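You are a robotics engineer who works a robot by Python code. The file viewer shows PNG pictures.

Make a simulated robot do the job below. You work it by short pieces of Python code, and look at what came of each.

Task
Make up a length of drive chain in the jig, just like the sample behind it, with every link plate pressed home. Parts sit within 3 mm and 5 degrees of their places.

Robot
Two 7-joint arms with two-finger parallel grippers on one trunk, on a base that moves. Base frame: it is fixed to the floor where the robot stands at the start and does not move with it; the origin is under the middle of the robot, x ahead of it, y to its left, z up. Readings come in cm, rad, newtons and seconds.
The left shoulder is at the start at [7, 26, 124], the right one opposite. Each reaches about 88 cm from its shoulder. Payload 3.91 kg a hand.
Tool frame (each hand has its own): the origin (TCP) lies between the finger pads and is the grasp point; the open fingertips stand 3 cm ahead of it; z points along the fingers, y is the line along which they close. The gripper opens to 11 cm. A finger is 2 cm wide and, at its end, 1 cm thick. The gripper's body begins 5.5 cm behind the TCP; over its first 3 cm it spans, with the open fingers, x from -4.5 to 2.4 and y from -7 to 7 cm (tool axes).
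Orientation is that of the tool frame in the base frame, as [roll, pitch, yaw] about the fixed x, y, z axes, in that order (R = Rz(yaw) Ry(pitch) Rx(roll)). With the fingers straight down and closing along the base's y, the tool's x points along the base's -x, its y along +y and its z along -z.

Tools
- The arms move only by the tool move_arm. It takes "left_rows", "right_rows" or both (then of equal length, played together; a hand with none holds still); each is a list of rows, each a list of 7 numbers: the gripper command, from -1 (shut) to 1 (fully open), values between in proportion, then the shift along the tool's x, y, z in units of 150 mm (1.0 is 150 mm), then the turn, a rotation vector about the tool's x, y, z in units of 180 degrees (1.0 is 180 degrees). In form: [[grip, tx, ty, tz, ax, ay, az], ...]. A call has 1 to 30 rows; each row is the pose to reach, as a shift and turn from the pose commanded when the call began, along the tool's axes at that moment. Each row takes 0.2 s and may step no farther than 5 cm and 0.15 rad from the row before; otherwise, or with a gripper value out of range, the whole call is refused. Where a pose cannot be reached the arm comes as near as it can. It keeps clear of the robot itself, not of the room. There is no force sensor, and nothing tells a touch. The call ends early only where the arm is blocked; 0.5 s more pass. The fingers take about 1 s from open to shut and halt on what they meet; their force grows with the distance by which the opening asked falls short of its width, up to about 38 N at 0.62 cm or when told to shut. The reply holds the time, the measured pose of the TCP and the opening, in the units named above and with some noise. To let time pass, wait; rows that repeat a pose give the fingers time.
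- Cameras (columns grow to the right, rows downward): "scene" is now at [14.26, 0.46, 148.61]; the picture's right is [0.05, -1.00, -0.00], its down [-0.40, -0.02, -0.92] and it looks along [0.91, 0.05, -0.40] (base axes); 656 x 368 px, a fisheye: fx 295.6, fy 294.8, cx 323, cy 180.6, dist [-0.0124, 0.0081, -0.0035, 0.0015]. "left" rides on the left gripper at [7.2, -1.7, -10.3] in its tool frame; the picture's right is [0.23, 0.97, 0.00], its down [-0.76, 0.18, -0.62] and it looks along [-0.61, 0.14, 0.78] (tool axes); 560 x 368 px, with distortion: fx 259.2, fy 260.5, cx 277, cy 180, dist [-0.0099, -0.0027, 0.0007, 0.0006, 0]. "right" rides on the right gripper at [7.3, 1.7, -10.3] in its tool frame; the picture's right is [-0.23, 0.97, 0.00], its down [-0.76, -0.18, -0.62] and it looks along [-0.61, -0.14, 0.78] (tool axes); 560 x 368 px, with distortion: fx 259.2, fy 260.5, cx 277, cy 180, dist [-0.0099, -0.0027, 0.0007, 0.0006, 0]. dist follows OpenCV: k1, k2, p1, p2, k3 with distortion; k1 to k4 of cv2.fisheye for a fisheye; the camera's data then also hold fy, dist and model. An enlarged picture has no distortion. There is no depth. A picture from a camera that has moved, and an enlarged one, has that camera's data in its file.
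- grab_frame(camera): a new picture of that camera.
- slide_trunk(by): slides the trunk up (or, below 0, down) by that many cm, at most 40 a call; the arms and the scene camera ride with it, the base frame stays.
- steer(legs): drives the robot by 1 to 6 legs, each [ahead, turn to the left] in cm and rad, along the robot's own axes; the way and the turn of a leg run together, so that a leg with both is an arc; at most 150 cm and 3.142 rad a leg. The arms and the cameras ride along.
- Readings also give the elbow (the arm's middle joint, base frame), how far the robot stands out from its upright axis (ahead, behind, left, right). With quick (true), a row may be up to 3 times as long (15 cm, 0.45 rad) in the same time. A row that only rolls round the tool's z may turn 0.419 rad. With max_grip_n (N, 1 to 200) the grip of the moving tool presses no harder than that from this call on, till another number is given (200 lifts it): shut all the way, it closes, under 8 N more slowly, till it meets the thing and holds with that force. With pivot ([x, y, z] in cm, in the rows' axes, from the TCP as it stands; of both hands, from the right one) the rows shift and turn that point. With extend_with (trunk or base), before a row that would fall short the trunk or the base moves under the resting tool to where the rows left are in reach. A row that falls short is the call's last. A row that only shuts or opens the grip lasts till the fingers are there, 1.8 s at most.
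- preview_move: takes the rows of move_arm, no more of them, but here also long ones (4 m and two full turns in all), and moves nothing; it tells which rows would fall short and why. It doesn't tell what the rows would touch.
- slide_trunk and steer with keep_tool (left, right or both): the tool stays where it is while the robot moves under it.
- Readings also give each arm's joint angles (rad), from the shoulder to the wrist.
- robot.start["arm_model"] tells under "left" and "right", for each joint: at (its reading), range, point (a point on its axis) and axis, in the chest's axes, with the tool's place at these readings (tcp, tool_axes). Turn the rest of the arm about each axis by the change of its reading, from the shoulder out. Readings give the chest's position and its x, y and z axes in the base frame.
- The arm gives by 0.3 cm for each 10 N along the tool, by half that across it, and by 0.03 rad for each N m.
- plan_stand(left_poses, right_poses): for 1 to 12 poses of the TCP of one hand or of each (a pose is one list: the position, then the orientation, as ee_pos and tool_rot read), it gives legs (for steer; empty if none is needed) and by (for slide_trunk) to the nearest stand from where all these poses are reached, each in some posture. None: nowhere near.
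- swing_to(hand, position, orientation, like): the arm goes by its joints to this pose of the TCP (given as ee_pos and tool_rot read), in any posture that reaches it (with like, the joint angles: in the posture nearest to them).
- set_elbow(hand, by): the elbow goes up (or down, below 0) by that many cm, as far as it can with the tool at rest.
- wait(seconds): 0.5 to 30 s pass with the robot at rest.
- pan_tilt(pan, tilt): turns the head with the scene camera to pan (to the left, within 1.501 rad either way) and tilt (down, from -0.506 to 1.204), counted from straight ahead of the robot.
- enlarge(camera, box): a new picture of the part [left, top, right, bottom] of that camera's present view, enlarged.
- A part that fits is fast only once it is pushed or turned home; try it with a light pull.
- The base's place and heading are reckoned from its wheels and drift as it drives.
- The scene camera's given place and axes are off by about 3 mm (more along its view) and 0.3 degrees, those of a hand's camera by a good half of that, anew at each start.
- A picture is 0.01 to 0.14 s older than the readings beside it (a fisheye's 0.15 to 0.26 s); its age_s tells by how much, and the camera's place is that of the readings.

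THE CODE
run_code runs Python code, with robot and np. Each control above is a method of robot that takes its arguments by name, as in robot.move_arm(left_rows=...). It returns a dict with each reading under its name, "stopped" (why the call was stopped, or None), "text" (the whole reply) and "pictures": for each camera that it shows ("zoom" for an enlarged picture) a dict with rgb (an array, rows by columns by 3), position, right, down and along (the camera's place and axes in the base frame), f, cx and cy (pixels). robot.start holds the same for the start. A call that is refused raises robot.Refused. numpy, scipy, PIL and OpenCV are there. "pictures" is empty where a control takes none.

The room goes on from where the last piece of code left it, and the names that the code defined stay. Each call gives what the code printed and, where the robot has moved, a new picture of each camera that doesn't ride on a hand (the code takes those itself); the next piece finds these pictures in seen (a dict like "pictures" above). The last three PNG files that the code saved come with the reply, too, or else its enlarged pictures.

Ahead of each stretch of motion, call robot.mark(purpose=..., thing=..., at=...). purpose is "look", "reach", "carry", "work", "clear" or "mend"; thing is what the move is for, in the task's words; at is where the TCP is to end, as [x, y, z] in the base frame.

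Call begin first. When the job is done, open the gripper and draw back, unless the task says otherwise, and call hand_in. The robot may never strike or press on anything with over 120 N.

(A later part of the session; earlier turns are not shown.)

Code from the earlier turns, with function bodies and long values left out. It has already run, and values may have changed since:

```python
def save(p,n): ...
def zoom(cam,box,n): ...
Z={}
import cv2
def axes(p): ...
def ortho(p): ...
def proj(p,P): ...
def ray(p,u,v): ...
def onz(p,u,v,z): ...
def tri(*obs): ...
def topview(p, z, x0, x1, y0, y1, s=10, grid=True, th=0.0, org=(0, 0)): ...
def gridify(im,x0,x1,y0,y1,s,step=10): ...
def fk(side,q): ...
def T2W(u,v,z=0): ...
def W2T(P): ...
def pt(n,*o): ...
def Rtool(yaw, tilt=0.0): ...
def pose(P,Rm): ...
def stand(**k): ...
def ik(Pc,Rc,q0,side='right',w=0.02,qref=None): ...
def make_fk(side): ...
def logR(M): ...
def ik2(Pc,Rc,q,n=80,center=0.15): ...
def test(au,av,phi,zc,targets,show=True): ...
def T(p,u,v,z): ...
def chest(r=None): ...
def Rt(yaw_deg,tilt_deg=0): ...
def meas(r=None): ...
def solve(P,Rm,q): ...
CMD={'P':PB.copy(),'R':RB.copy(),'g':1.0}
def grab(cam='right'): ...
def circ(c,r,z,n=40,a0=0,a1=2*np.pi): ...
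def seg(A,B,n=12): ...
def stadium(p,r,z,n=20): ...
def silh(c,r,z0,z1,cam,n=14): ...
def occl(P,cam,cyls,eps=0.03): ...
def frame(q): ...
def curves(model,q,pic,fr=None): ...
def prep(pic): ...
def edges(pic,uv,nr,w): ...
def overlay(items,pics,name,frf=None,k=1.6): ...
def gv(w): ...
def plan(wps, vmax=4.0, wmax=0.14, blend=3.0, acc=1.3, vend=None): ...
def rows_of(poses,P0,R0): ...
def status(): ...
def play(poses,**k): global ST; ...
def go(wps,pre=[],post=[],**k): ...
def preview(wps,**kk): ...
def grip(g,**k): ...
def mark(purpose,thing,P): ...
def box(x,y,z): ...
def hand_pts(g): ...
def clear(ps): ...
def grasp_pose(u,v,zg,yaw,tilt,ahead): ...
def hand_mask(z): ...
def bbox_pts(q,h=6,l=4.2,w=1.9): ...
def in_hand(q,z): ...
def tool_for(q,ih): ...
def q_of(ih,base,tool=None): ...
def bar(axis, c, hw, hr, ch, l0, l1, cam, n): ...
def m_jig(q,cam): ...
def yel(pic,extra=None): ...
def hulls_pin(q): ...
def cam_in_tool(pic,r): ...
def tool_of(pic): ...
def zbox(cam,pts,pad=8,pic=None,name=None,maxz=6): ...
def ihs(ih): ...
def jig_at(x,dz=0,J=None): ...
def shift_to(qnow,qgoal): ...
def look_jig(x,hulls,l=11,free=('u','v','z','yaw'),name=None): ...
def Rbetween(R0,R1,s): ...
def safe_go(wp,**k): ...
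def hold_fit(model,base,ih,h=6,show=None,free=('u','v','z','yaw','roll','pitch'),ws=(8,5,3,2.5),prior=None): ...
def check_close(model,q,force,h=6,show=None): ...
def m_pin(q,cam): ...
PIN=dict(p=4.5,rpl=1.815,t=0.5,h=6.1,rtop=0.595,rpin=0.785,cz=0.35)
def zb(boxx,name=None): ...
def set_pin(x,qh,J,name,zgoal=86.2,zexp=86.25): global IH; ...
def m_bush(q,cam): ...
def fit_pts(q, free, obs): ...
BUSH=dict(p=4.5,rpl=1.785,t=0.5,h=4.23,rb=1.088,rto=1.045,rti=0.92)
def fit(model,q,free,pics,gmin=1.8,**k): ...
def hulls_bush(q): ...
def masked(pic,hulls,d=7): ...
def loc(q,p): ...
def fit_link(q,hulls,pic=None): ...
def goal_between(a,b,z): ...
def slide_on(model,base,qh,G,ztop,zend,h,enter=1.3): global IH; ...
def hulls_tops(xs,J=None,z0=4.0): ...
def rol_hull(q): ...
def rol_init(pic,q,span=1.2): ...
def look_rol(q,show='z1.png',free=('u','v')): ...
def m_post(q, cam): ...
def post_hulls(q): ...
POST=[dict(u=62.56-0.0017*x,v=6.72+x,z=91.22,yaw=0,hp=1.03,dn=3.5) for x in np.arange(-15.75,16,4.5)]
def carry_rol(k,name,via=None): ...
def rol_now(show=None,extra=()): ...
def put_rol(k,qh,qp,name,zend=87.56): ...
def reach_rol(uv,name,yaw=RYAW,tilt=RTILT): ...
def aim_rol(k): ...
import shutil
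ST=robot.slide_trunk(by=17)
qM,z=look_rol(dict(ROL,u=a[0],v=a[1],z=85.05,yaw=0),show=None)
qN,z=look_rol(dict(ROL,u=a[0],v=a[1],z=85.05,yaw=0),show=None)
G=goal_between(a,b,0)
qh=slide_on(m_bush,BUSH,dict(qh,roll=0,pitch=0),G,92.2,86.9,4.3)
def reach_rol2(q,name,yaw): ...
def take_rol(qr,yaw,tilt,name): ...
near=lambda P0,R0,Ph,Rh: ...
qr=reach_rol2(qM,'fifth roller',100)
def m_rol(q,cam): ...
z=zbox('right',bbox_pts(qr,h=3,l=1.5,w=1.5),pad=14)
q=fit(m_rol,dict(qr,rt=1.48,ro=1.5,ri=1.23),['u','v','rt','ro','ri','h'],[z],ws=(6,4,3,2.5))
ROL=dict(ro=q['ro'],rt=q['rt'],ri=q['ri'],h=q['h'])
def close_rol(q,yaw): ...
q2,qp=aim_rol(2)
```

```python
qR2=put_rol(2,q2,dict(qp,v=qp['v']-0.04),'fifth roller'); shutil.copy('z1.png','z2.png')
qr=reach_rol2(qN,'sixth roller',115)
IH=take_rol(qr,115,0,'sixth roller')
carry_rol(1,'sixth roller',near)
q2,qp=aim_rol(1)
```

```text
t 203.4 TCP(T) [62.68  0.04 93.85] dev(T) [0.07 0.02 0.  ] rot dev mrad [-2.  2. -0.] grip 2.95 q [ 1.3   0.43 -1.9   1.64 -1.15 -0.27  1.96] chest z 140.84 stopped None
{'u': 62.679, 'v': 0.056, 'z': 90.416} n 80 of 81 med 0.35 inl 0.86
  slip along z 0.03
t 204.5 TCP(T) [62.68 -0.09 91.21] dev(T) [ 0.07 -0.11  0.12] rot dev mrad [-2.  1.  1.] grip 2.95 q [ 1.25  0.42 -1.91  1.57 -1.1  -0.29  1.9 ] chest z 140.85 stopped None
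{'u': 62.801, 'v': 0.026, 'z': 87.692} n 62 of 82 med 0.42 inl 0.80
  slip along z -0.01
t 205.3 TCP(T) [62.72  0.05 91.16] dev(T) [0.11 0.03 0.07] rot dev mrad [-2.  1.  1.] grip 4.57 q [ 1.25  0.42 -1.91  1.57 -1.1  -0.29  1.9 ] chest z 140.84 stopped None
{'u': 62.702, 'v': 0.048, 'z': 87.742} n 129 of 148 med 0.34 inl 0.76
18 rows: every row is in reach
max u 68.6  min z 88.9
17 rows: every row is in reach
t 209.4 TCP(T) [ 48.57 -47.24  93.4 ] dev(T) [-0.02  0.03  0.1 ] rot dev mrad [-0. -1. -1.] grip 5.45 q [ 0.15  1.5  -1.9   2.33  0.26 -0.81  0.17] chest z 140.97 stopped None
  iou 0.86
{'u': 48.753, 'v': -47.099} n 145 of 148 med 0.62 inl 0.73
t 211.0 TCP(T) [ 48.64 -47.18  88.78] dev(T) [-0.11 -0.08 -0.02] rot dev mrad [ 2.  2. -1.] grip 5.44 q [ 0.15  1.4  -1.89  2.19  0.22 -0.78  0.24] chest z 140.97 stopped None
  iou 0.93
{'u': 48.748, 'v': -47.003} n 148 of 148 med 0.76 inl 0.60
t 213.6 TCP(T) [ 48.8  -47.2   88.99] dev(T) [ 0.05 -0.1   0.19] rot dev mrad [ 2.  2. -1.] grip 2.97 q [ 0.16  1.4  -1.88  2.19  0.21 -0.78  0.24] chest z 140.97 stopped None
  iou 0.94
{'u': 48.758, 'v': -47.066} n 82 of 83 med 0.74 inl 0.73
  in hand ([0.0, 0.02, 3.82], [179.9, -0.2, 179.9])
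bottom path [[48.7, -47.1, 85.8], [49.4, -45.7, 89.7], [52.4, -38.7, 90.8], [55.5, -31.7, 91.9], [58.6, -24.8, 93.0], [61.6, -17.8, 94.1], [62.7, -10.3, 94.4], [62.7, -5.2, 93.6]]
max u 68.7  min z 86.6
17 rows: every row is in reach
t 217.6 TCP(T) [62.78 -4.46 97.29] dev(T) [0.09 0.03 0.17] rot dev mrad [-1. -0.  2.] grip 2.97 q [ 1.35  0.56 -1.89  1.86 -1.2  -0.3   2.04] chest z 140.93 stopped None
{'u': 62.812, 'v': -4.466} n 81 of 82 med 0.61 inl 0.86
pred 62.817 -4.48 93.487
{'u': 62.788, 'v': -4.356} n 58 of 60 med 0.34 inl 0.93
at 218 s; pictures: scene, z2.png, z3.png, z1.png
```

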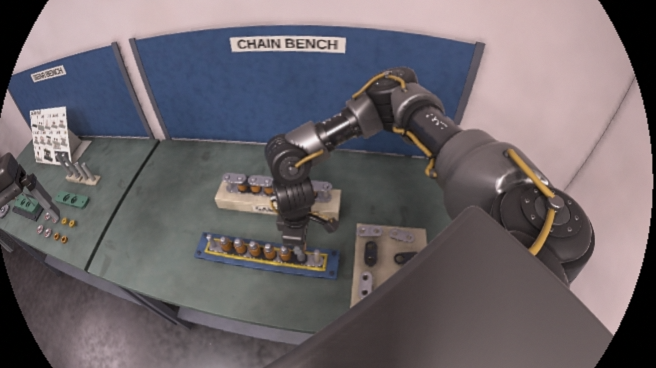

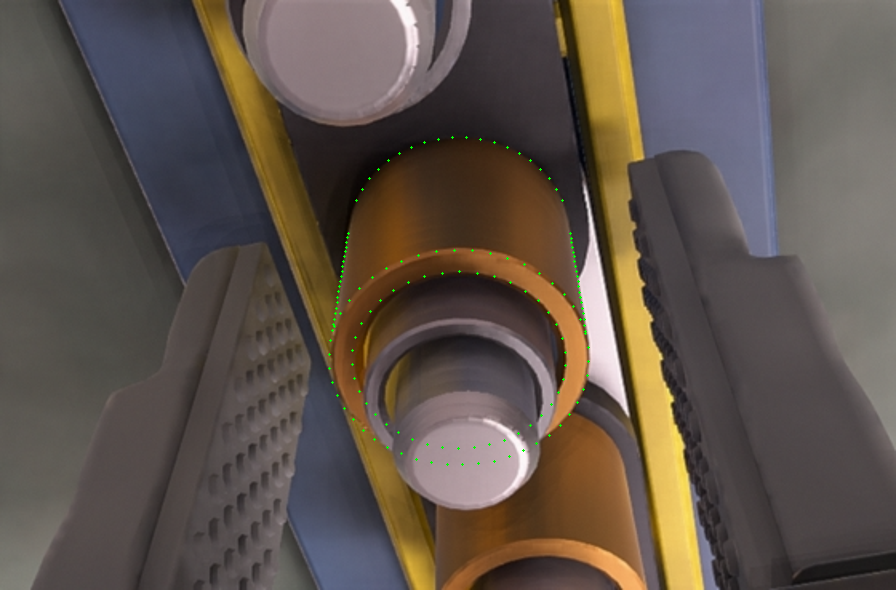

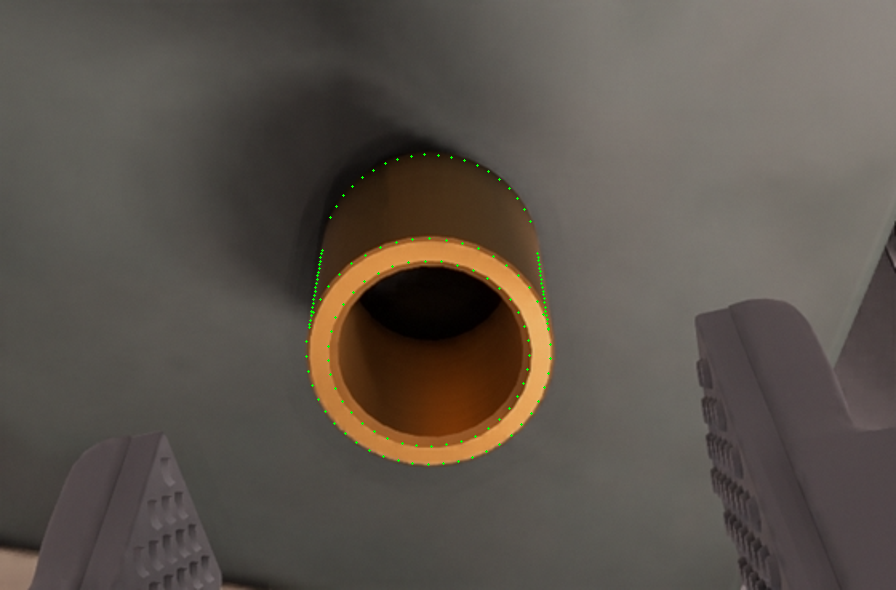

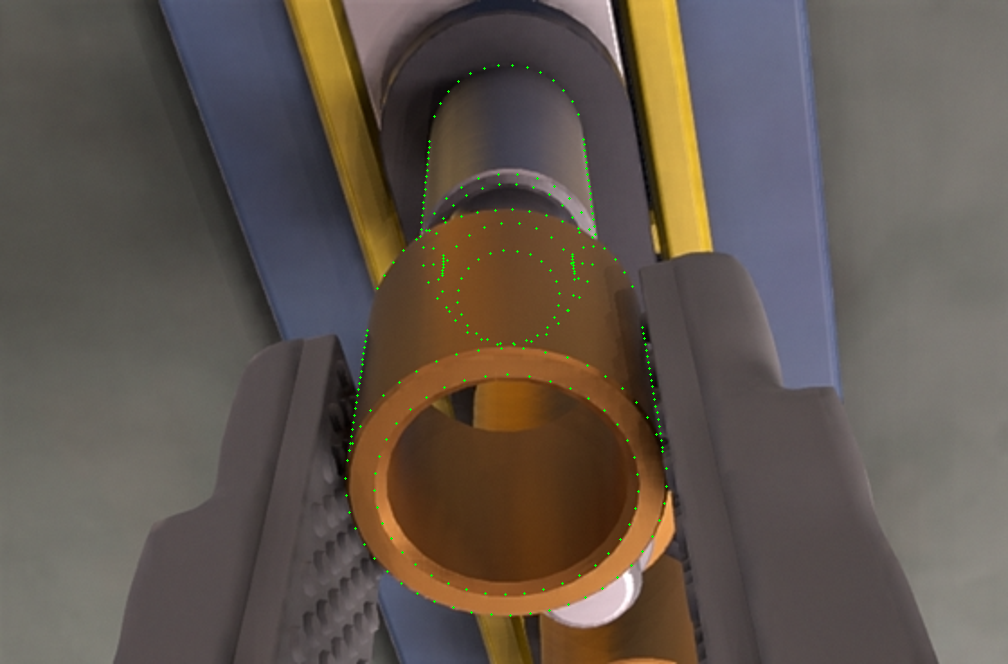

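```python
qR1=put_rol(1,q2,dict(qp,v=qp['v']-0.06),'sixth roller')
Z['sc7']=zbox('scene',[T2W(u,v,85.5) for u in(54,79) for v in(-39,-19)],pad=2,name='z3.png')
```

```text
t 219.0 TCP(T) [62.67 -4.45 93.92] dev(T) [ 0.02 -0.01 -0.03] rot dev mrad [-0.  2. -2.] grip 2.97 q [ 1.28  0.55 -1.9   1.78 -1.15 -0.34  1.98] chest z 140.92 stopped None
{'u': 62.729, 'v': -4.289, 'z': 90.3} n 76 of 82 med 0.37 inl 0.90
  slip along z 0.07
t 220.1 TCP(T) [62.71 -4.49 91.29] dev(T) [ 0.05 -0.05  0.1 ] rot dev mrad [-2.  1. -2.] grip 2.97 q [ 1.23  0.53 -1.9   1.71 -1.1  -0.36  1.92] chest z 140.93 stopped None
{'u': 62.59, 'v': -4.29, 'z': 87.721} n 65 of 83 med 0.45 inl 0.79
  slip along z 0.09
t 220.7 TCP(T) [62.8  -4.5  91.23] dev(T) [ 0.14 -0.06  0.04] rot dev mrad [-2. -1. -2.] grip 4.54 q [ 1.23  0.53 -1.91  1.71 -1.1  -0.36  1.92] chest z 140.92 stopped None
{'u': 62.589, 'v': -4.458, 'z': 87.695} n 132 of 148 med 0.40 inl 0.81
at 221 s; pictures: scene, z2.png, z1.png, z3.png
```

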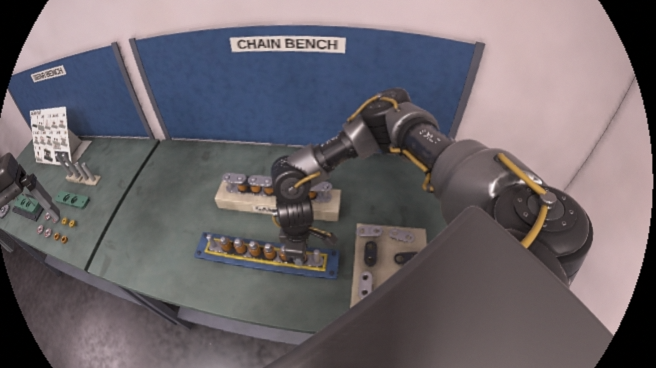

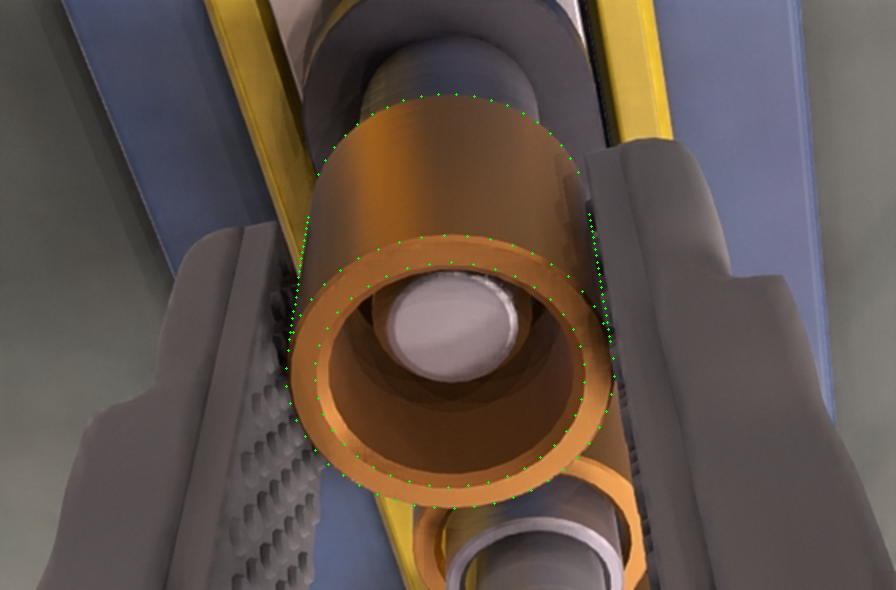

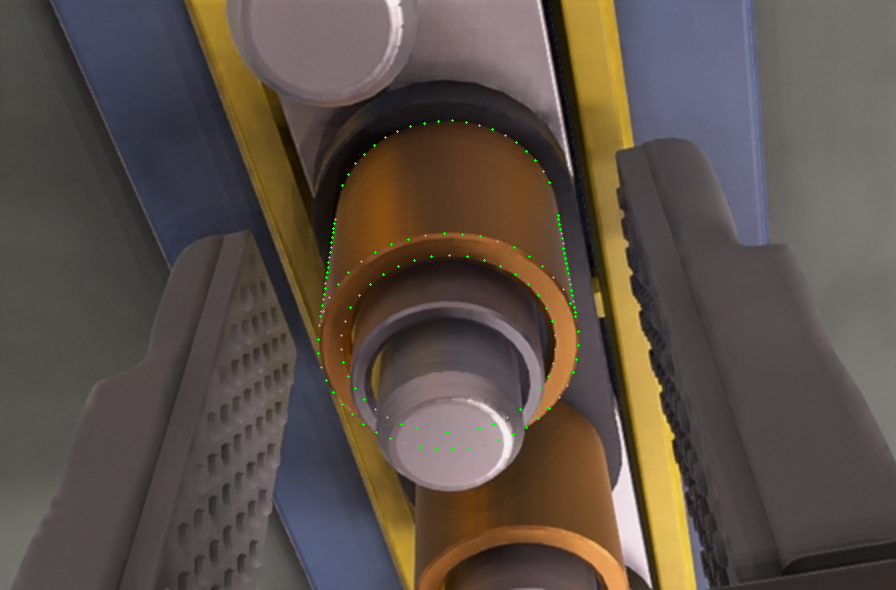

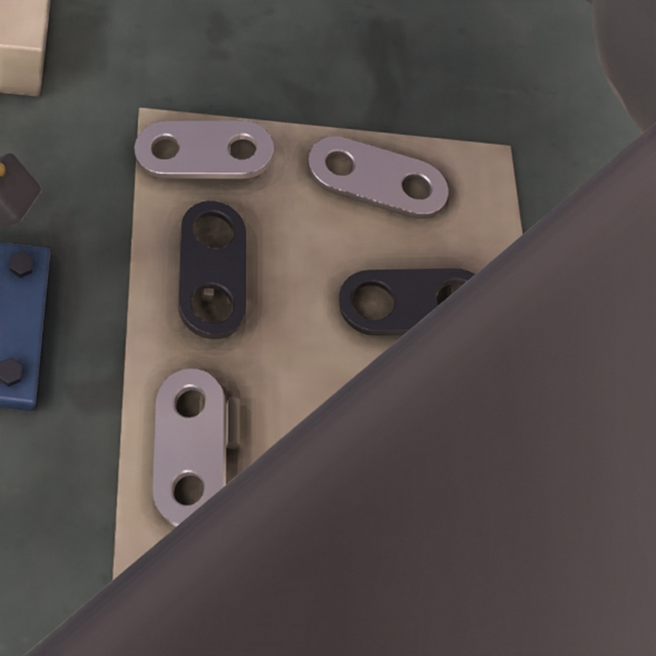

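```python
def m_plate(q,cam):
    # origin on the top face
    p=4.5; t=q['t']; cs=stadium(p,q['rpl'],0,22)
    for s in(1,-1): cs.append(circ((s*p/2,0),q['rh'],0,30))
    return cs,[]
def plate_from(pic,h1,h2,base,z=85.75):
    a=W2T(onz(pic,*h1,z)); b=W2T(onz(pic,*h2,z))
    return dict(base,u=(a[0]+b[0])/2,v=(a[1]+b[1])/2,z=z,yaw=np.degrees(np.arctan2(*(a-b)[[1,0]])),roll=0,pitch=0)
KP=dict(rpl=1.76,rh=1.17,t=0.6); GP=dict(rpl=1.77,rh=0.92,t=0.6)
p=Z['q3']; PL={}
PL['G3']=plate_from(p,(96,86),(192,84),GP); PL['G4']=plate_from(p,(308,104),(404,130),GP)
PL['K2']=plate_from(p,(159,177),(158,260),KP); PL['K3']=plate_from(p,(356,257),(462,256),KP); PL['G1']=plate_from(p,(133,371),(133,470),GP)
p=Z['pl_a']
PL['K1']=plate_from(p,(190,222),(292,314),KP); PL['G2']=plate_from(p,(312,134),(381,249),GP,86.3)
for k,q in PL.items():
    pics=[Z['pl_a']] if k in('K1','G2') else [Z['q3']]
    print(k,end=' '); PL[k]=fit(m_plate,q,['u','v','z','yaw','roll','pitch','rh'],pics,ws=(8,5,3,2.5),prior={'z':0.3})
overlay([(m_plate,q) for q in PL.values()],[Z['q3'],Z['pl_a'],Z['r1'],Z['l2']],'z1.png',k=1.25)
```

```text
G3 {'u': 74.668, 'v': -23.122, 'z': 86.019, 'yaw': 90.025, 'roll': -2.384, 'pitch': 11.4, 'rh': 0.792} n 136 of 136 med 0.26 inl 0.95
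G4 {'u': 74.41, 'v': -33.309, 'z': 85.397, 'yaw': 76.882, 'roll': -1.73, 'pitch': -0.233, 'rh': 0.803} n 135 of 136 med 0.24 inl 0.99
K2 {'u': 66.028, 'v': -23.523, 'z': 87.647, 'yaw': -0.644, 'roll': -1.23, 'pitch': 2.007, 'rh': 1.095} n 135 of 136 med 0.23 inl 0.93
K3 {'u': 66.301, 'v': -34.643, 'z': 86.248, 'yaw': 92.946, 'roll': -1.781, 'pitch': 10.109, 'rh': 1.087} n 134 of 136 med 0.18 inl 0.94
G1 {'u': 56.713, 'v': -22.581, 'z': 86.613, 'yaw': -0.335, 'roll': -19.043, 'pitch': 1.491, 'rh': 0.801} n 136 of 136 med 0.24 inl 0.92
K1 {'u': 52.074, 'v': -30.396, 'z': 85.919, 'yaw': 13.2, 'roll': 0.831, 'pitch': -0.464, 'rh': 1.197} n 129 of 129 med 0.11 inl 0.98
G2 {'u': 54.441, 'v': -36.636, 'z': 86.701, 'yaw': -3.407, 'roll': 1.362, 'pitch': -0.729, 'rh': 0.904} n 101 of 101 med 0.24 inl 0.90
at 221 s; pictures: z1.png
```

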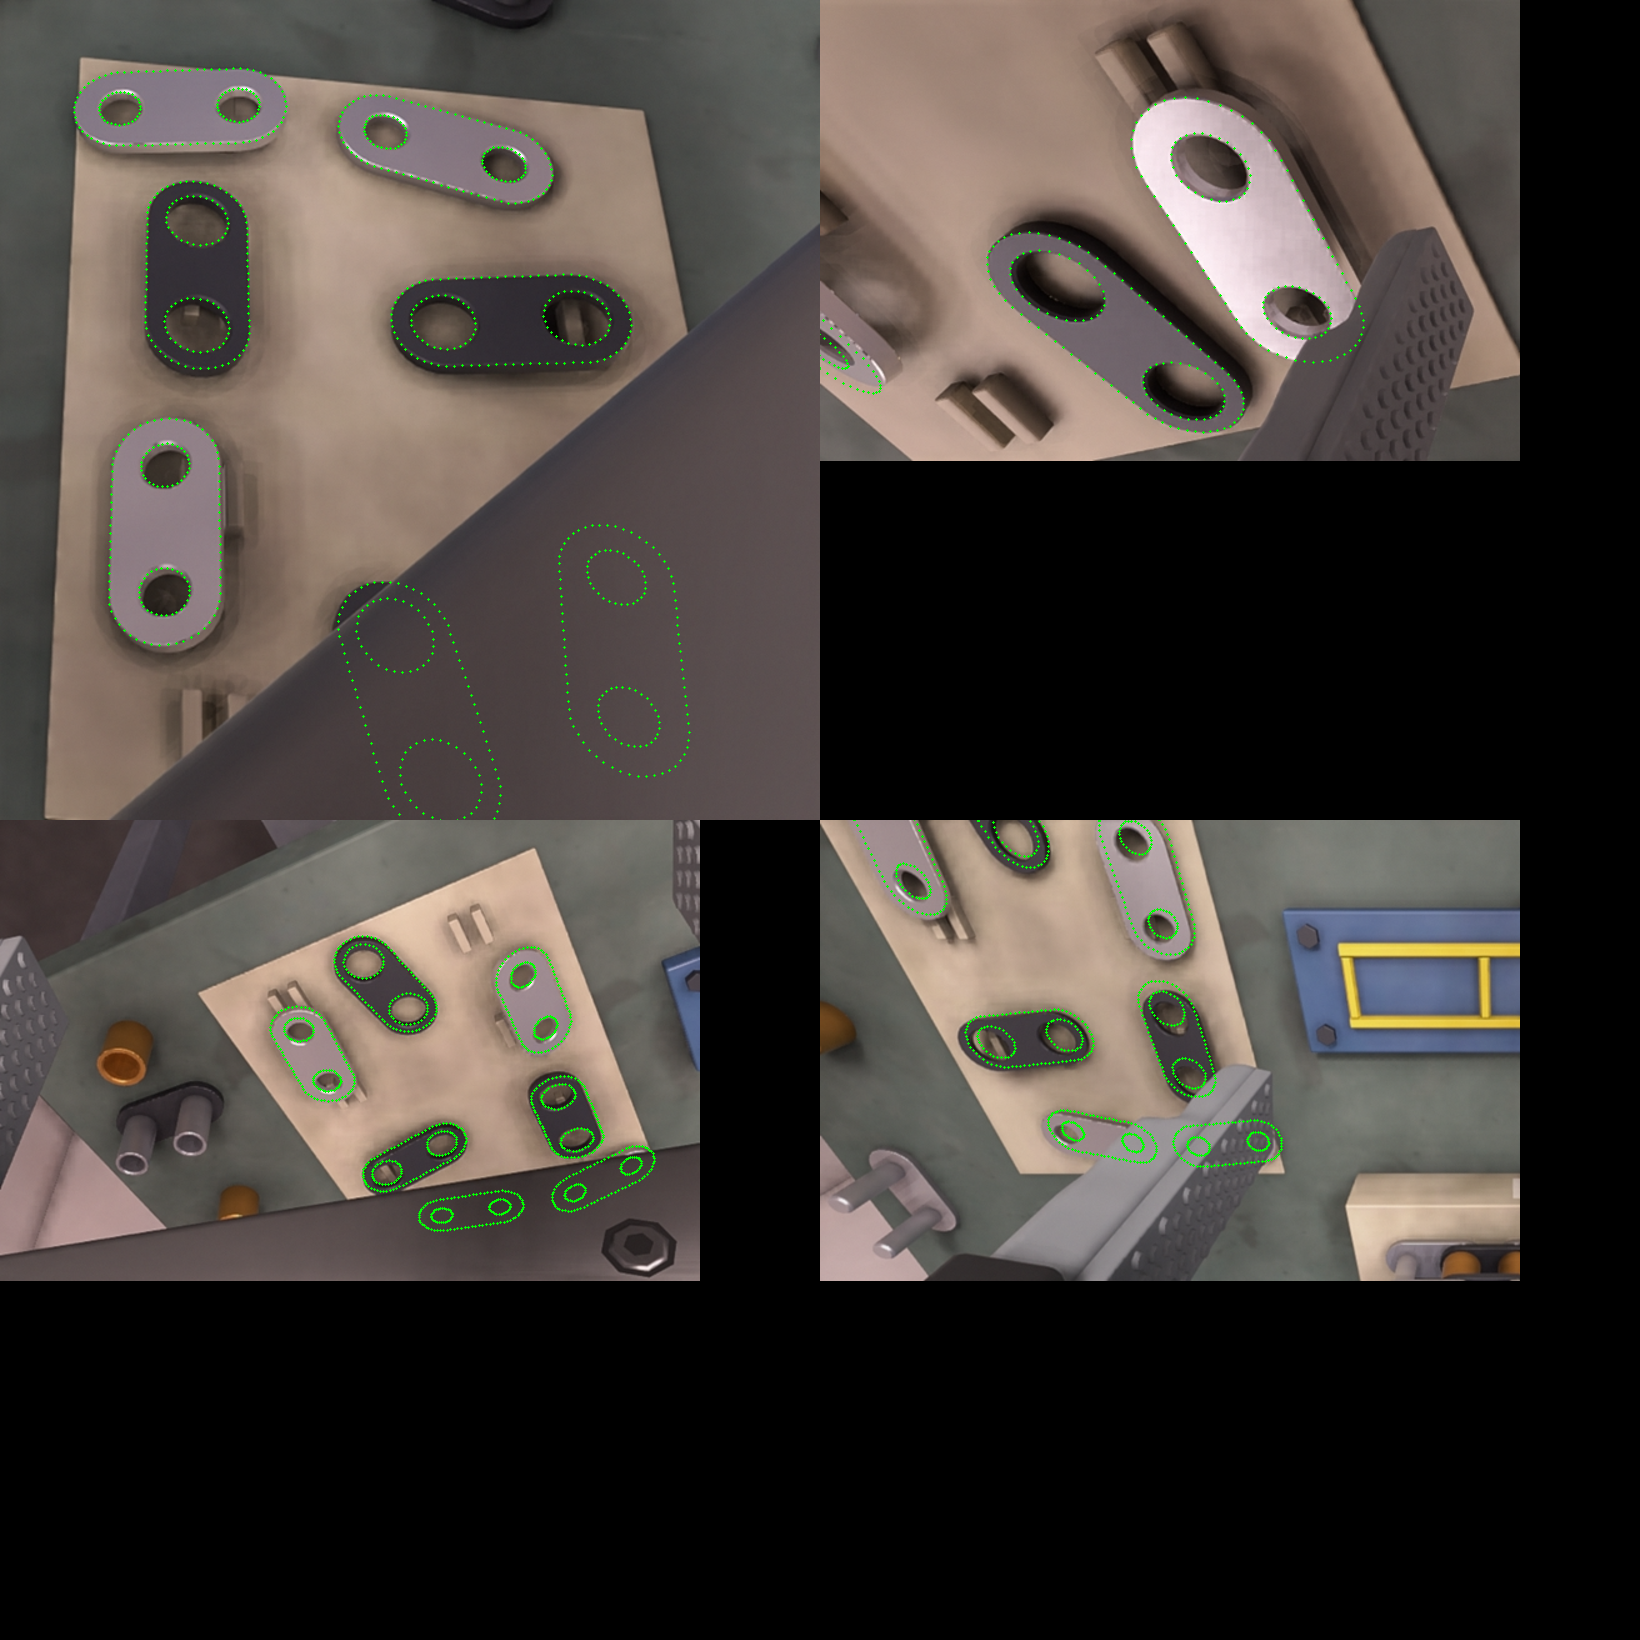

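```python
def on_tool_y(pic,u,v,y):
    P,Rm=tool_of(pic); o=Rm.T@(pic['position']-P); d=Rm.T@ray(pic,u,v); return o+d*(y-o[1])/d[1]
for uv in[(242,121),(281,190)]: print('hA left finger',on_tool_y(Z['hA'],*uv,-5.5))
for uv in[(427,99),(392,162)]: print('left-hand finger',)
for uv in[(110,180),(136,235)]: print('hB2 left',on_tool_y(Z['hB2'],*uv,-4.01))
for uv in[(434,109),(438,183)]: print('hB2 right',on_tool_y(Z['hB2'],*uv,4.01))
# sample: top plate and pin ends
def m_top(q,cam):
    cs=stadium(4.5,q['rpl'],0,22); cyl=[]
    for s in(1,-1):
        c=(s*2.25,0); cs+=[circ(c,0.595,q['hp'],24)]; cyl.append((c,0.7,0,q['hp']-0.1))
    return cs,cyl
p=Z['sm2']; a=W2T(onz(p,322,323,95.3)); b=W2T(onz(p,239,250,95.3)); print(a,b,np.linalg.norm(a-b))
qs=dict(u=(a[0]+b[0])/2,v=(a[1]+b[1])/2,z=94.9,yaw=np.degrees(np.arctan2(*(a-b)[[1,0]])),rpl=1.77,hp=0.4)
qs=fit(m_top,qs,['u','v','z','yaw','hp','rpl'],[p],ws=(8,5,3,2.5))
p=Z['sm1']; a=W2T(onz(p,192,246,95.3)); b=W2T(onz(p,48,118,95.3)); print(a,b,np.linalg.norm(a-b))
qs1=fit(m_top,dict(qs,u=(a[0]+b[0])/2,v=(a[1]+b[1])/2,z=94.9,yaw=np.degrees(np.arctan2(*(a-b)[[1,0]]))),['u','v','z','yaw','hp','rpl'],[p],ws=(8,5,3,2.5))
qsb=fit(m_pin,dict(PIN,u=qs['u'],v=qs['v'],z=qs['z']+qs['hp']-6.04,yaw=qs['yaw']),['z'],[Z['sm2']],ws=(3,))
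overlay([(m_top,qs),(m_top,qs1)],[Z['sm2'],Z['sm1']],'z1.png')
```

```text
hA left finger [ 1.   -5.5   2.61]
hA left finger [-0.98 -5.5   2.69]
left-hand finger
left-hand finger
hB2 left [ 1.02 -4.01  2.61]
hB2 left [-0.75 -4.01  2.63]
hB2 right [1.22 4.01 2.3 ]
hB2 right [-0.8   4.01  2.38]
[83.54 23.32 95.3 ] [83.6  18.75 95.3 ] 4.569804292448929
{'u': 83.152, 'v': 20.645, 'z': 95.444, 'yaw': 89.766, 'hp': 0.424, 'rpl': 1.868} n 109 of 114 med 0.23 inl 0.91
[83.51  4.84 95.3 ] [83.57  0.2  95.3 ] 4.646050890916713
{'u': 83.055, 'v': 2.378, 'z': 95.535, 'yaw': 90.014, 'hp': 0.433, 'rpl': 1.855} n 109 of 111 med 0.17 inl 0.91
{'z': 89.847} n 144 of 208 med 0.69 inl 0.67
at 221 s; pictures: z1.png
```

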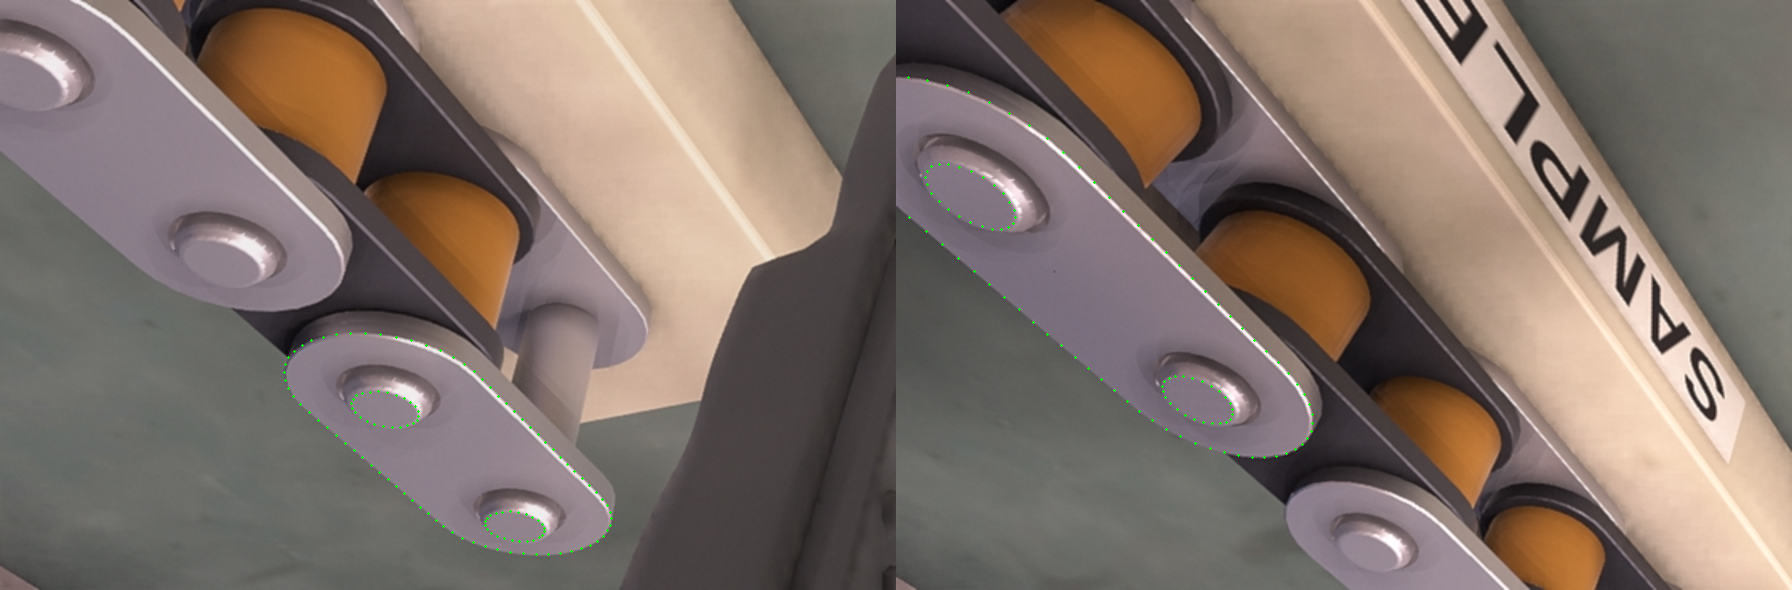

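```python
def plate_tool(q,yaw_near,depth,roll_follow=True):
    # tool pose whose fingertips end 'depth' under the plate's top face; returns q with yaw chosen near yaw_near
    q=dict(q)
    if abs((q['yaw']-yaw_near+180)%360-180)>90: q.update(yaw=q['yaw']+180,roll=-q['roll'],pitch=-q['pitch'])
    q['yaw']=yaw_near+(q['yaw']-yaw_near+180)%360-180
    o,Rp=frame(q if roll_follow else dict(q,roll=0)); Rm=Rp@np.diag([-1.,1,-1])
    return o+Rp[:,2]*(2.8-depth),Rm,q
def look_plate(q,show='z1.png',ws=(16,12,8,5,3,2.5),free=('u','v','z','yaw','roll','pitch'),pad=18):
    z=zbox('right',bbox_pts(q,h=0.1),pad=pad)
    return fit(m_plate,q,list(free),[z],ws=ws,show=show),z
q=dict(PL['K2'],u=66.5,v=-23.8,z=86.7,roll=0,pitch=0,rh=1.19)
Pg,Rg,q=plate_tool(q,180,0.9); P0,R0=CMD['P'],CMD['R']
mark('reach','first black link plate',Pg)
safe_go([(P0+[0,0,6],R0,None),(Pg+T2W(0,3,7),Rbetween(R0,Rg,0.8),gv(5.6)),(Pg+[0,0,4.2],Rg,None)],blend=3)
H12=grab(); save(H12,'z2.png')
qK,z=look_plate(q,free=('u','v','z','yaw','roll','pitch','rh','rpl')); Z['hK2']=z
```

```text
max u 76.8  min z 89.0
16 rows: every row is in reach
t 224.4 TCP(T) [ 66.65 -23.97  92.9 ] dev(T) [ 0.15 -0.17  0.1 ] rot dev mrad [-3.  3.  1.] grip 5.56 q [ 1.28  1.03 -2.11  2.02 -0.89 -0.45  0.08] chest z 141.03 stopped None
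{'u': 66.976, 'v': -23.801, 'z': 87.027, 'yaw': 179.597, 'roll': -0.185, 'pitch': 2.336, 'rh': 1.188, 'rpl': 1.768} n 133 of 136 med 0.25 inl 0.96
at 224 s; pictures: scene, z2.png, z1.png
```

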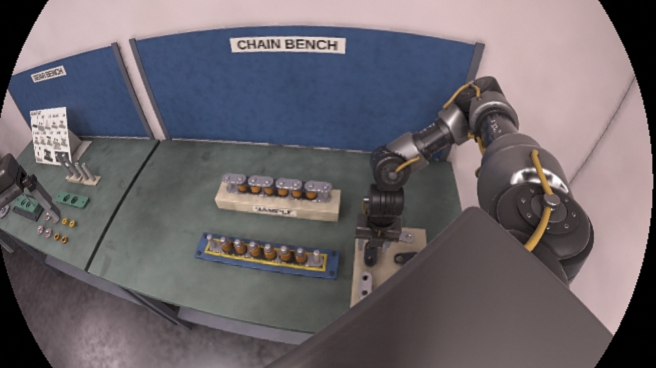

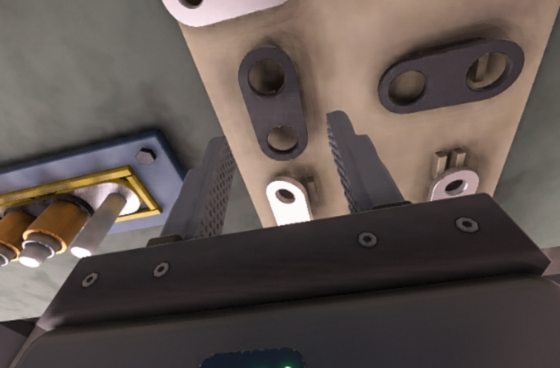

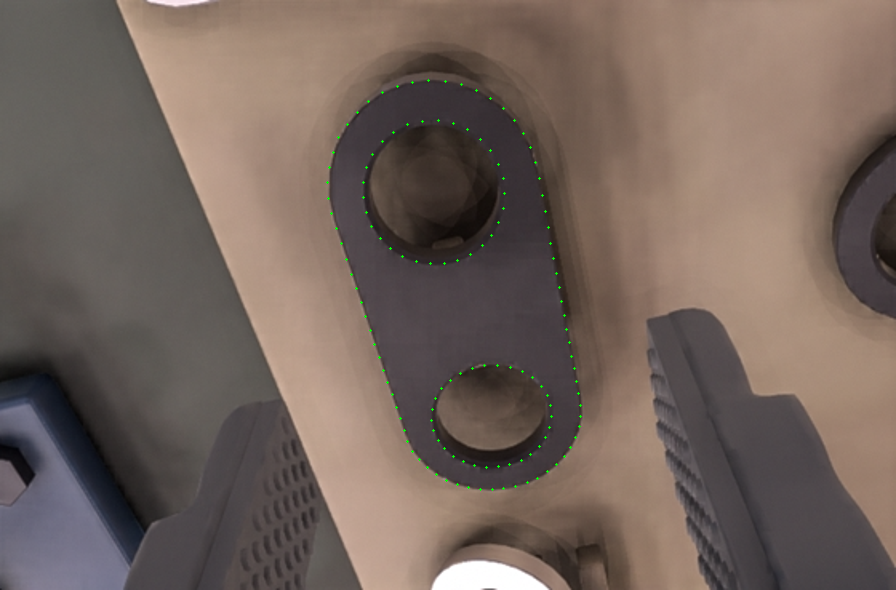

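```python
KP=dict(rpl=1.768,rh=1.19,t=0.6)
PL['K3'],Z['hK3a']=look_plate(dict(PL['K3'],**KP,u=66.6,v=-34.9),show='z3.png',ws=(20,14,10,6,4,3,2.5))
qK.update(KP); Pg,Rg,_=plate_tool(dict(qK,pitch=0,roll=0,z=86.9,u=66.9),180,0.9)
go([(Pg+[0,0,2.5],Rg,None),(Pg,Rg,None)],vmax=1.6,acc=0.6)
q1,z=look_plate(qK,show='z1.png',ws=(12,8,5,3,2.5)); Z['hK2b']=z
q12=fit(m_plate,q1,['u','v','z','yaw','roll','pitch'],[Z['hK2'],z],ws=(6,4,3,2.5))
```

```text
{'u': 66.227, 'v': -34.954, 'z': 85.556, 'yaw': 102.562, 'roll': 0.151, 'pitch': 32.758} n 77 of 136 med 0.49 inl 0.73
t 225.9 TCP(T) [ 66.97 -23.77  88.84] dev(T) [0.07 0.03 0.04] rot dev mrad [-3.  3. -5.] grip 5.56 q [ 1.19  0.99 -2.11  1.9  -0.79 -0.45 -0.  ] chest z 141.03 stopped None
{'u': 67.008, 'v': -23.786, 'z': 86.997, 'yaw': 179.55, 'roll': -0.185, 'pitch': 1.685} n 131 of 136 med 0.26 inl 0.96
{'u': 66.965, 'v': -23.789, 'z': 86.962, 'yaw': 179.621, 'roll': -0.672, 'pitch': 1.781} n 261 of 272 med 0.34 inl 0.89
at 226 s; pictures: scene, z3.png, z1.png
```

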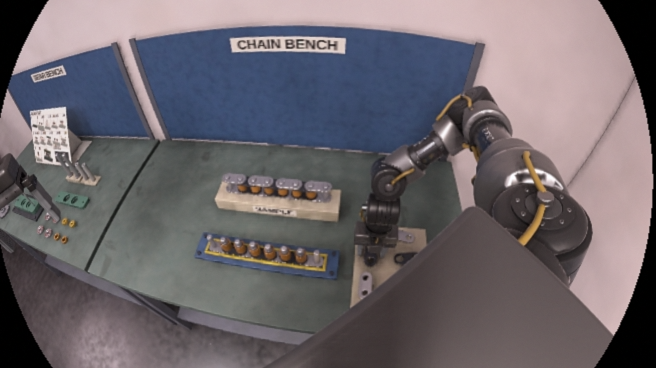

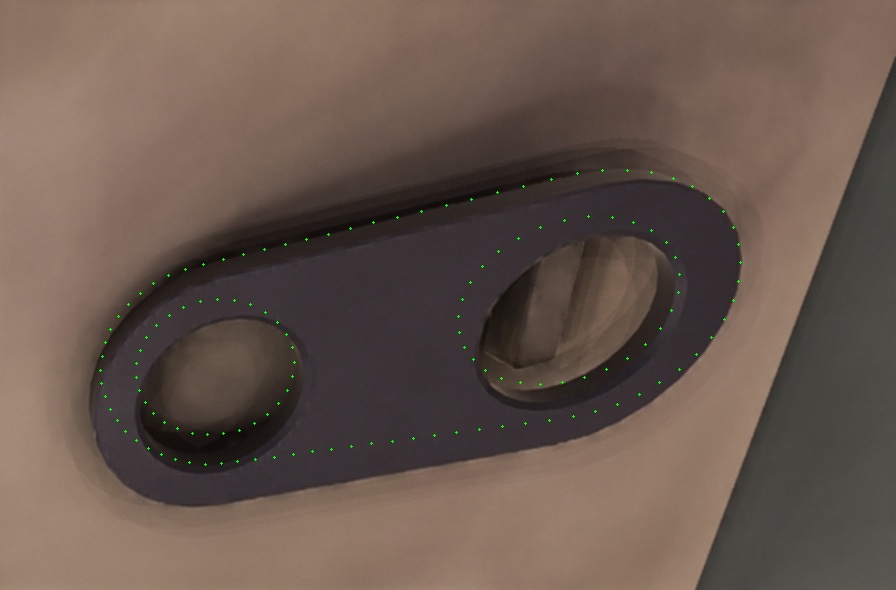

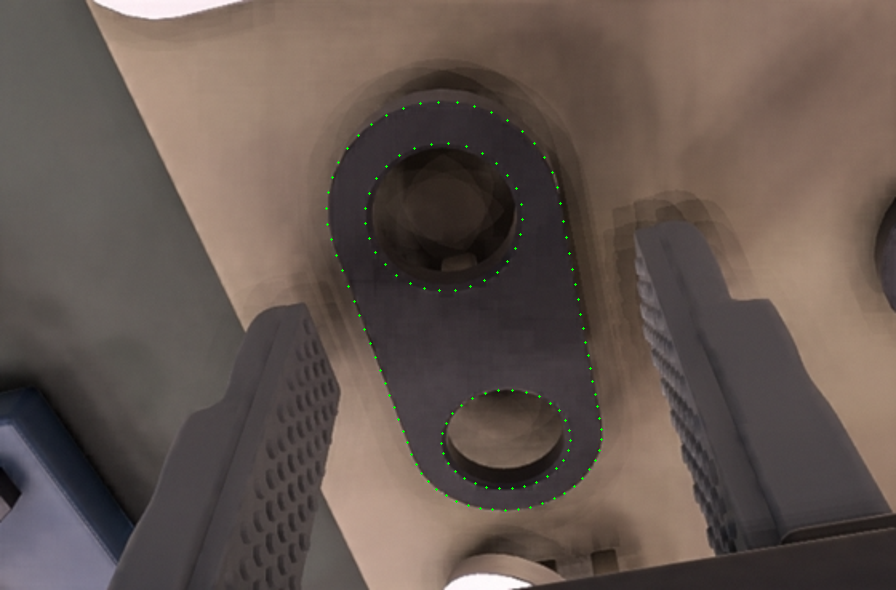

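```python
def plate_mask(pic,q,d=5):
    o,Rm=frame(q); W=lambda a: np.clip(proj(pic,o+a@Rm.T),-9000,9000).astype(np.int32); sh=pic['rgb'].shape[:2]
    m=np.zeros(sh,np.uint8); cv2.fillConvexPoly(m,cv2.convexHull(W(np.vstack([c[0] for z in(0,-0.6) for c in stadium(4.5,1.81,z)]))),1)
    for s in(1,-1):
        a=np.zeros(sh,np.uint8); b=a.copy()
        cv2.fillConvexPoly(a,cv2.convexHull(W(circ((s*2.25,0),q['rh']-0.1,-0.1)[0])),1); cv2.fillConvexPoly(b,cv2.convexHull(W(circ((s*2.25,0),q['rh']-0.1,-0.55)[0])),1)
        m[(a&b)>0]=0
    p=dict(pic); p['_mask']=(cv2.dilate(m,np.ones((d,d),np.uint8))>0)|pic['_mask']; return p
def hold_plate(base,show=None,extra=(),ws=(10,6,4,3,2.5)):
    global IH
    pic=grab(); q=q_of(IH,base,tool_of(pic)); z=zbox('right',bbox_pts(q,h=0.1),pad=12,pic=pic)
    q=fit(m_plate,q,['u','v','z','yaw','roll','pitch'],[masked(z,list(extra))],ws=ws,show=show); IH=in_hand(q,z); print('  in hand',ihs(IH)); return q,z
grip(-1,max_grip_n=200)
q2,z=look_plate(q12,show=None,ws=(12,8,5,3,2.5)); IH=in_hand(q2,z); print(ihs(IH))
def carry_plate(x,name,ztop=93.8,level=None):
    ih=level or IH
    Ph,Rh=tool_for(dict(u=62.68-0.0017*x,v=6.75+x,z=ztop,yaw=90),ih); P0,R0=CMD['P'],CMD['R']
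    wp=[(P0+[0,0,5.5],R0,None),(np.r_[T2W(62.7,-14,0)[:2],Ph[2]+1.3],Rbetween(R0,Rh,0.7 if x>-5 else 0.9),None),(Ph+T2W(0,-2.5,1.0),Rh,None),(Ph,Rh,None)]
    print([W2T(P+Rm@ih[0]).round(1).tolist() for P,Rm,g in plan(wp,blend=3)][::2])
    mark('carry',name,Ph-[0,0,2.5]); safe_go(wp,blend=3,vend=0.8)
carry_plate(9,'first black link plate onto its bushes',level=in_hand(dict(q2,pitch=0,roll=0),z))
qh,z=hold_plate(KP,show='z2.png'); Z['K2h']=z
save(grab(),'z3.png')
```

```text
t 227.1 TCP(T) [ 66.94 -23.81  88.81] dev(T) [ 0.04 -0.01  0.01] rot dev mrad [-3.  3. -5.] grip 3.54 q [ 1.19  0.99 -2.11  1.9  -0.79 -0.45 -0.  ] chest z 141.03 stopped None
{'u': 66.919, 'v': -23.817, 'z': 86.969, 'yaw': 179.033, 'roll': 0.697, 'pitch': 1.379} n 99 of 108 med 0.23 inl 0.92
([-0.12, 0.04, 2.0], [-179.4, -1.6, -179.8])
[[66.8, -23.8, 87.6], [66.6, -23.5, 92.0], [65.6, -21.2, 93.1], [64.6, -18.7, 93.7], [63.6, -16.2, 94.4], [62.7, -13.1, 95.0], [62.6, -5.7, 95.0], [62.6, 2.0, 94.9], [62.7, 9.8, 94.8], [62.7, 15.0, 94.1]]
max u 77.2  min z 86.6
21 rows: every row is in reach
t 231.7 TCP(T) [62.76 15.65 95.91] dev(T) [0.05 0.03 0.11] rot dev mrad [-2. -0.  3.] grip 3.54 q [ 1.33  0.03 -1.87  0.95 -1.19 -0.02  1.72] chest z 141.2 stopped None
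{'u': 62.718, 'v': 15.929, 'z': 93.856, 'yaw': 90.504, 'roll': -1.564, 'pitch': 0.871} n 98 of 108 med 0.33 inl 0.87
  in hand ([-0.19, 0.06, 2.11], [178.3, -1.0, 179.9])
at 232 s; pictures: scene, z2.png, z3.png
```

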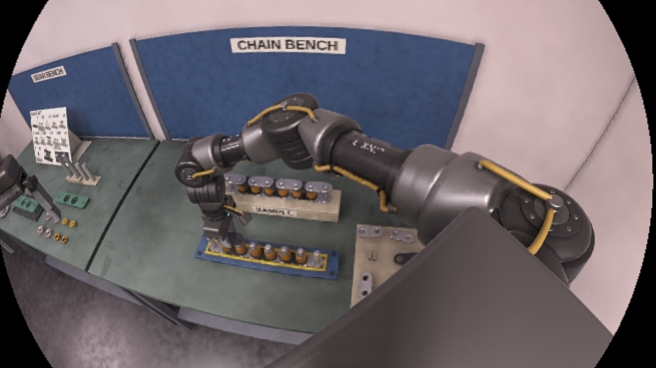

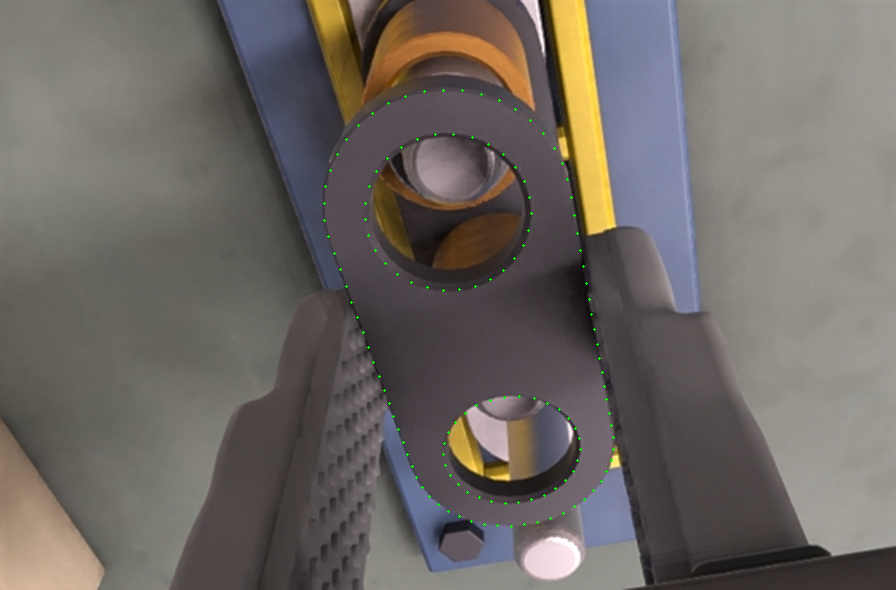

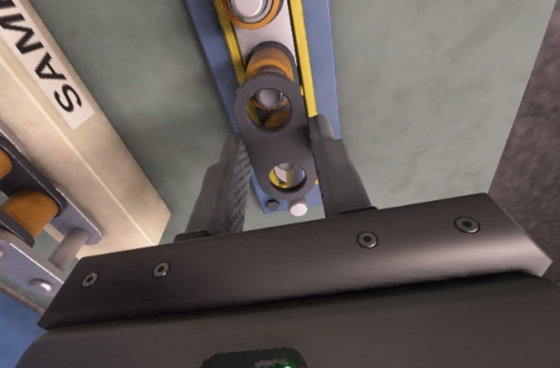

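```python
def m_tip(q,cam):
    c=(0,0); return [circ(c,0.595,0,32),circ(c,0.785,-0.32,32)]+silh(c,0.785,-0.95,-0.4,cam,5),[(c,0.785,-4,-0.32)]
TIP=[dict(u=62.68-0.0017*x,v=6.8+x,z=92.33,yaw=0) for x in np.arange(-15.75,16,4.5)]
def look_tips(ks,qh,name='z1.png',ztip=None):
    pic=grab(); out={}; zs=[]
    for k in ks:
        q=dict(TIP[k]); 
        if ztip: q['z']=ztip
        z=zbox('right',bbox_pts(q,h=-1,l=1,w=1),pad=12,pic=pic); zm=plate_mask(z,qh) if qh else z
        print(k,end=' '); out[k]=fit(m_tip,q,['u','v'],[zm],ws=(14,10,6,4,3)); zs.append(z)
    overlay([(m_tip,q) for q in out.values()],zs,name,k=1.15); return out,zs
tp,zs=look_tips([4,5,6,7],qh)
print('holes',loc(qh,(-2.25,0,-0.3)),loc(qh,(2.25,0,-0.3)))
```

```text
4 {'u': 62.656, 'v': 9.079} n 37 of 47 med 0.88 inl 0.56
5 {'u': 62.677, 'v': 13.606} n 35 of 40 med 1.01 inl 0.49
6 {'u': 62.649, 'v': 18.06} n 22 of 22 med 0.67 inl 0.54
7 {'u': 62.669, 'v': 22.518} n 42 of 42 med 0.45 inl 0.80
holes [62.75 13.68 93.59] [62.71 18.17 93.52]
at 232 s; pictures: z1.png
```

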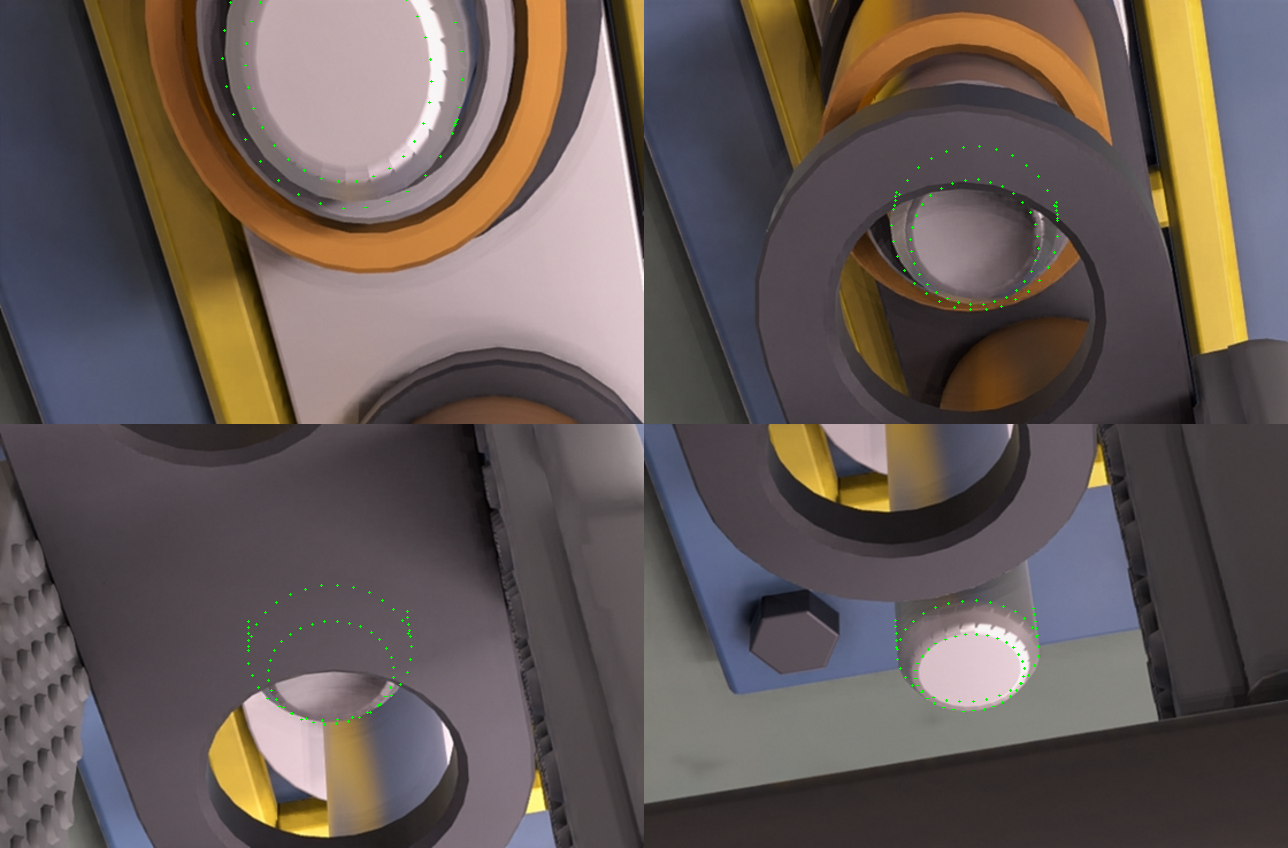

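```python
def tip_hulls(ks,T_=None,dn=1.1):
    T_=T_ or TIP; out=[]
    for k in ks:
        o,_=frame(T_[k]); out.append(o+np.vstack([circ((0,0),0.79,zz,16)[0] for zz in(-dn,0)]))
    return out
for k in tp: TIP[k].update(u=tp[k]['u'],v=tp[k]['v'])
def lineup(qh,k0,ztop,tp):
    a=np.array([tp[k0+1]['u'],tp[k0+1]['v']]); b=np.array([tp[k0]['u'],tp[k0]['v']]); G=goal_between(a,b,ztop); print({k:round(v,3) for k,v in G.items()})
    return shift_to(dict(qh,roll=0,pitch=0),G)
Pp,Rp=lineup(qh,5,92.1,tp)
mark('work','press the first black link plate home',Pp-[0,0,1.5])
go([(Pp+[0,0,1.0],Rp,None),(Pp,Rp,None)],vmax=0.8,acc=0.4,blend=0.3)
qh,z=hold_plate(KP,show='z2.png',extra=tip_hulls([5,6],dn=0.3))
tp,zs=look_tips([5,6],None)
print('holes',loc(qh,(-2.25,0,-0.3)),loc(qh,(2.25,0,-0.3)))
```

```text
{'u': np.float64(62.663), 'v': np.float64(15.833), 'z': 92.1, 'yaw': np.float64(90.36)}
t 232.8 TCP(T) [62.74 15.63 94.14] dev(T) [0.09 0.1  0.1 ] rot dev mrad [-1. -2. -4.] grip 3.54 q [ 1.3   0.01 -1.88  0.91 -1.16 -0.02  1.71] chest z 141.19 stopped None
{'u': 62.69, 'v': 15.72, 'z': 92.169, 'yaw': 89.503, 'roll': 1.273, 'pitch': 1.166} n 101 of 107 med 0.35 inl 0.86
  in hand ([-0.14, 0.04, 2.04], [-178.9, -1.3, -179.7])
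5 {'u': 62.676, 'v': 13.498} n 55 of 74 med 1.01 inl 0.49
6 {'u': 62.726, 'v': 17.969} n 70 of 74 med 0.68 inl 0.61
holes [62.66 13.46 91.91] [62.7  17.96 91.82]
at 233 s; pictures: scene, z2.png, z1.png
```

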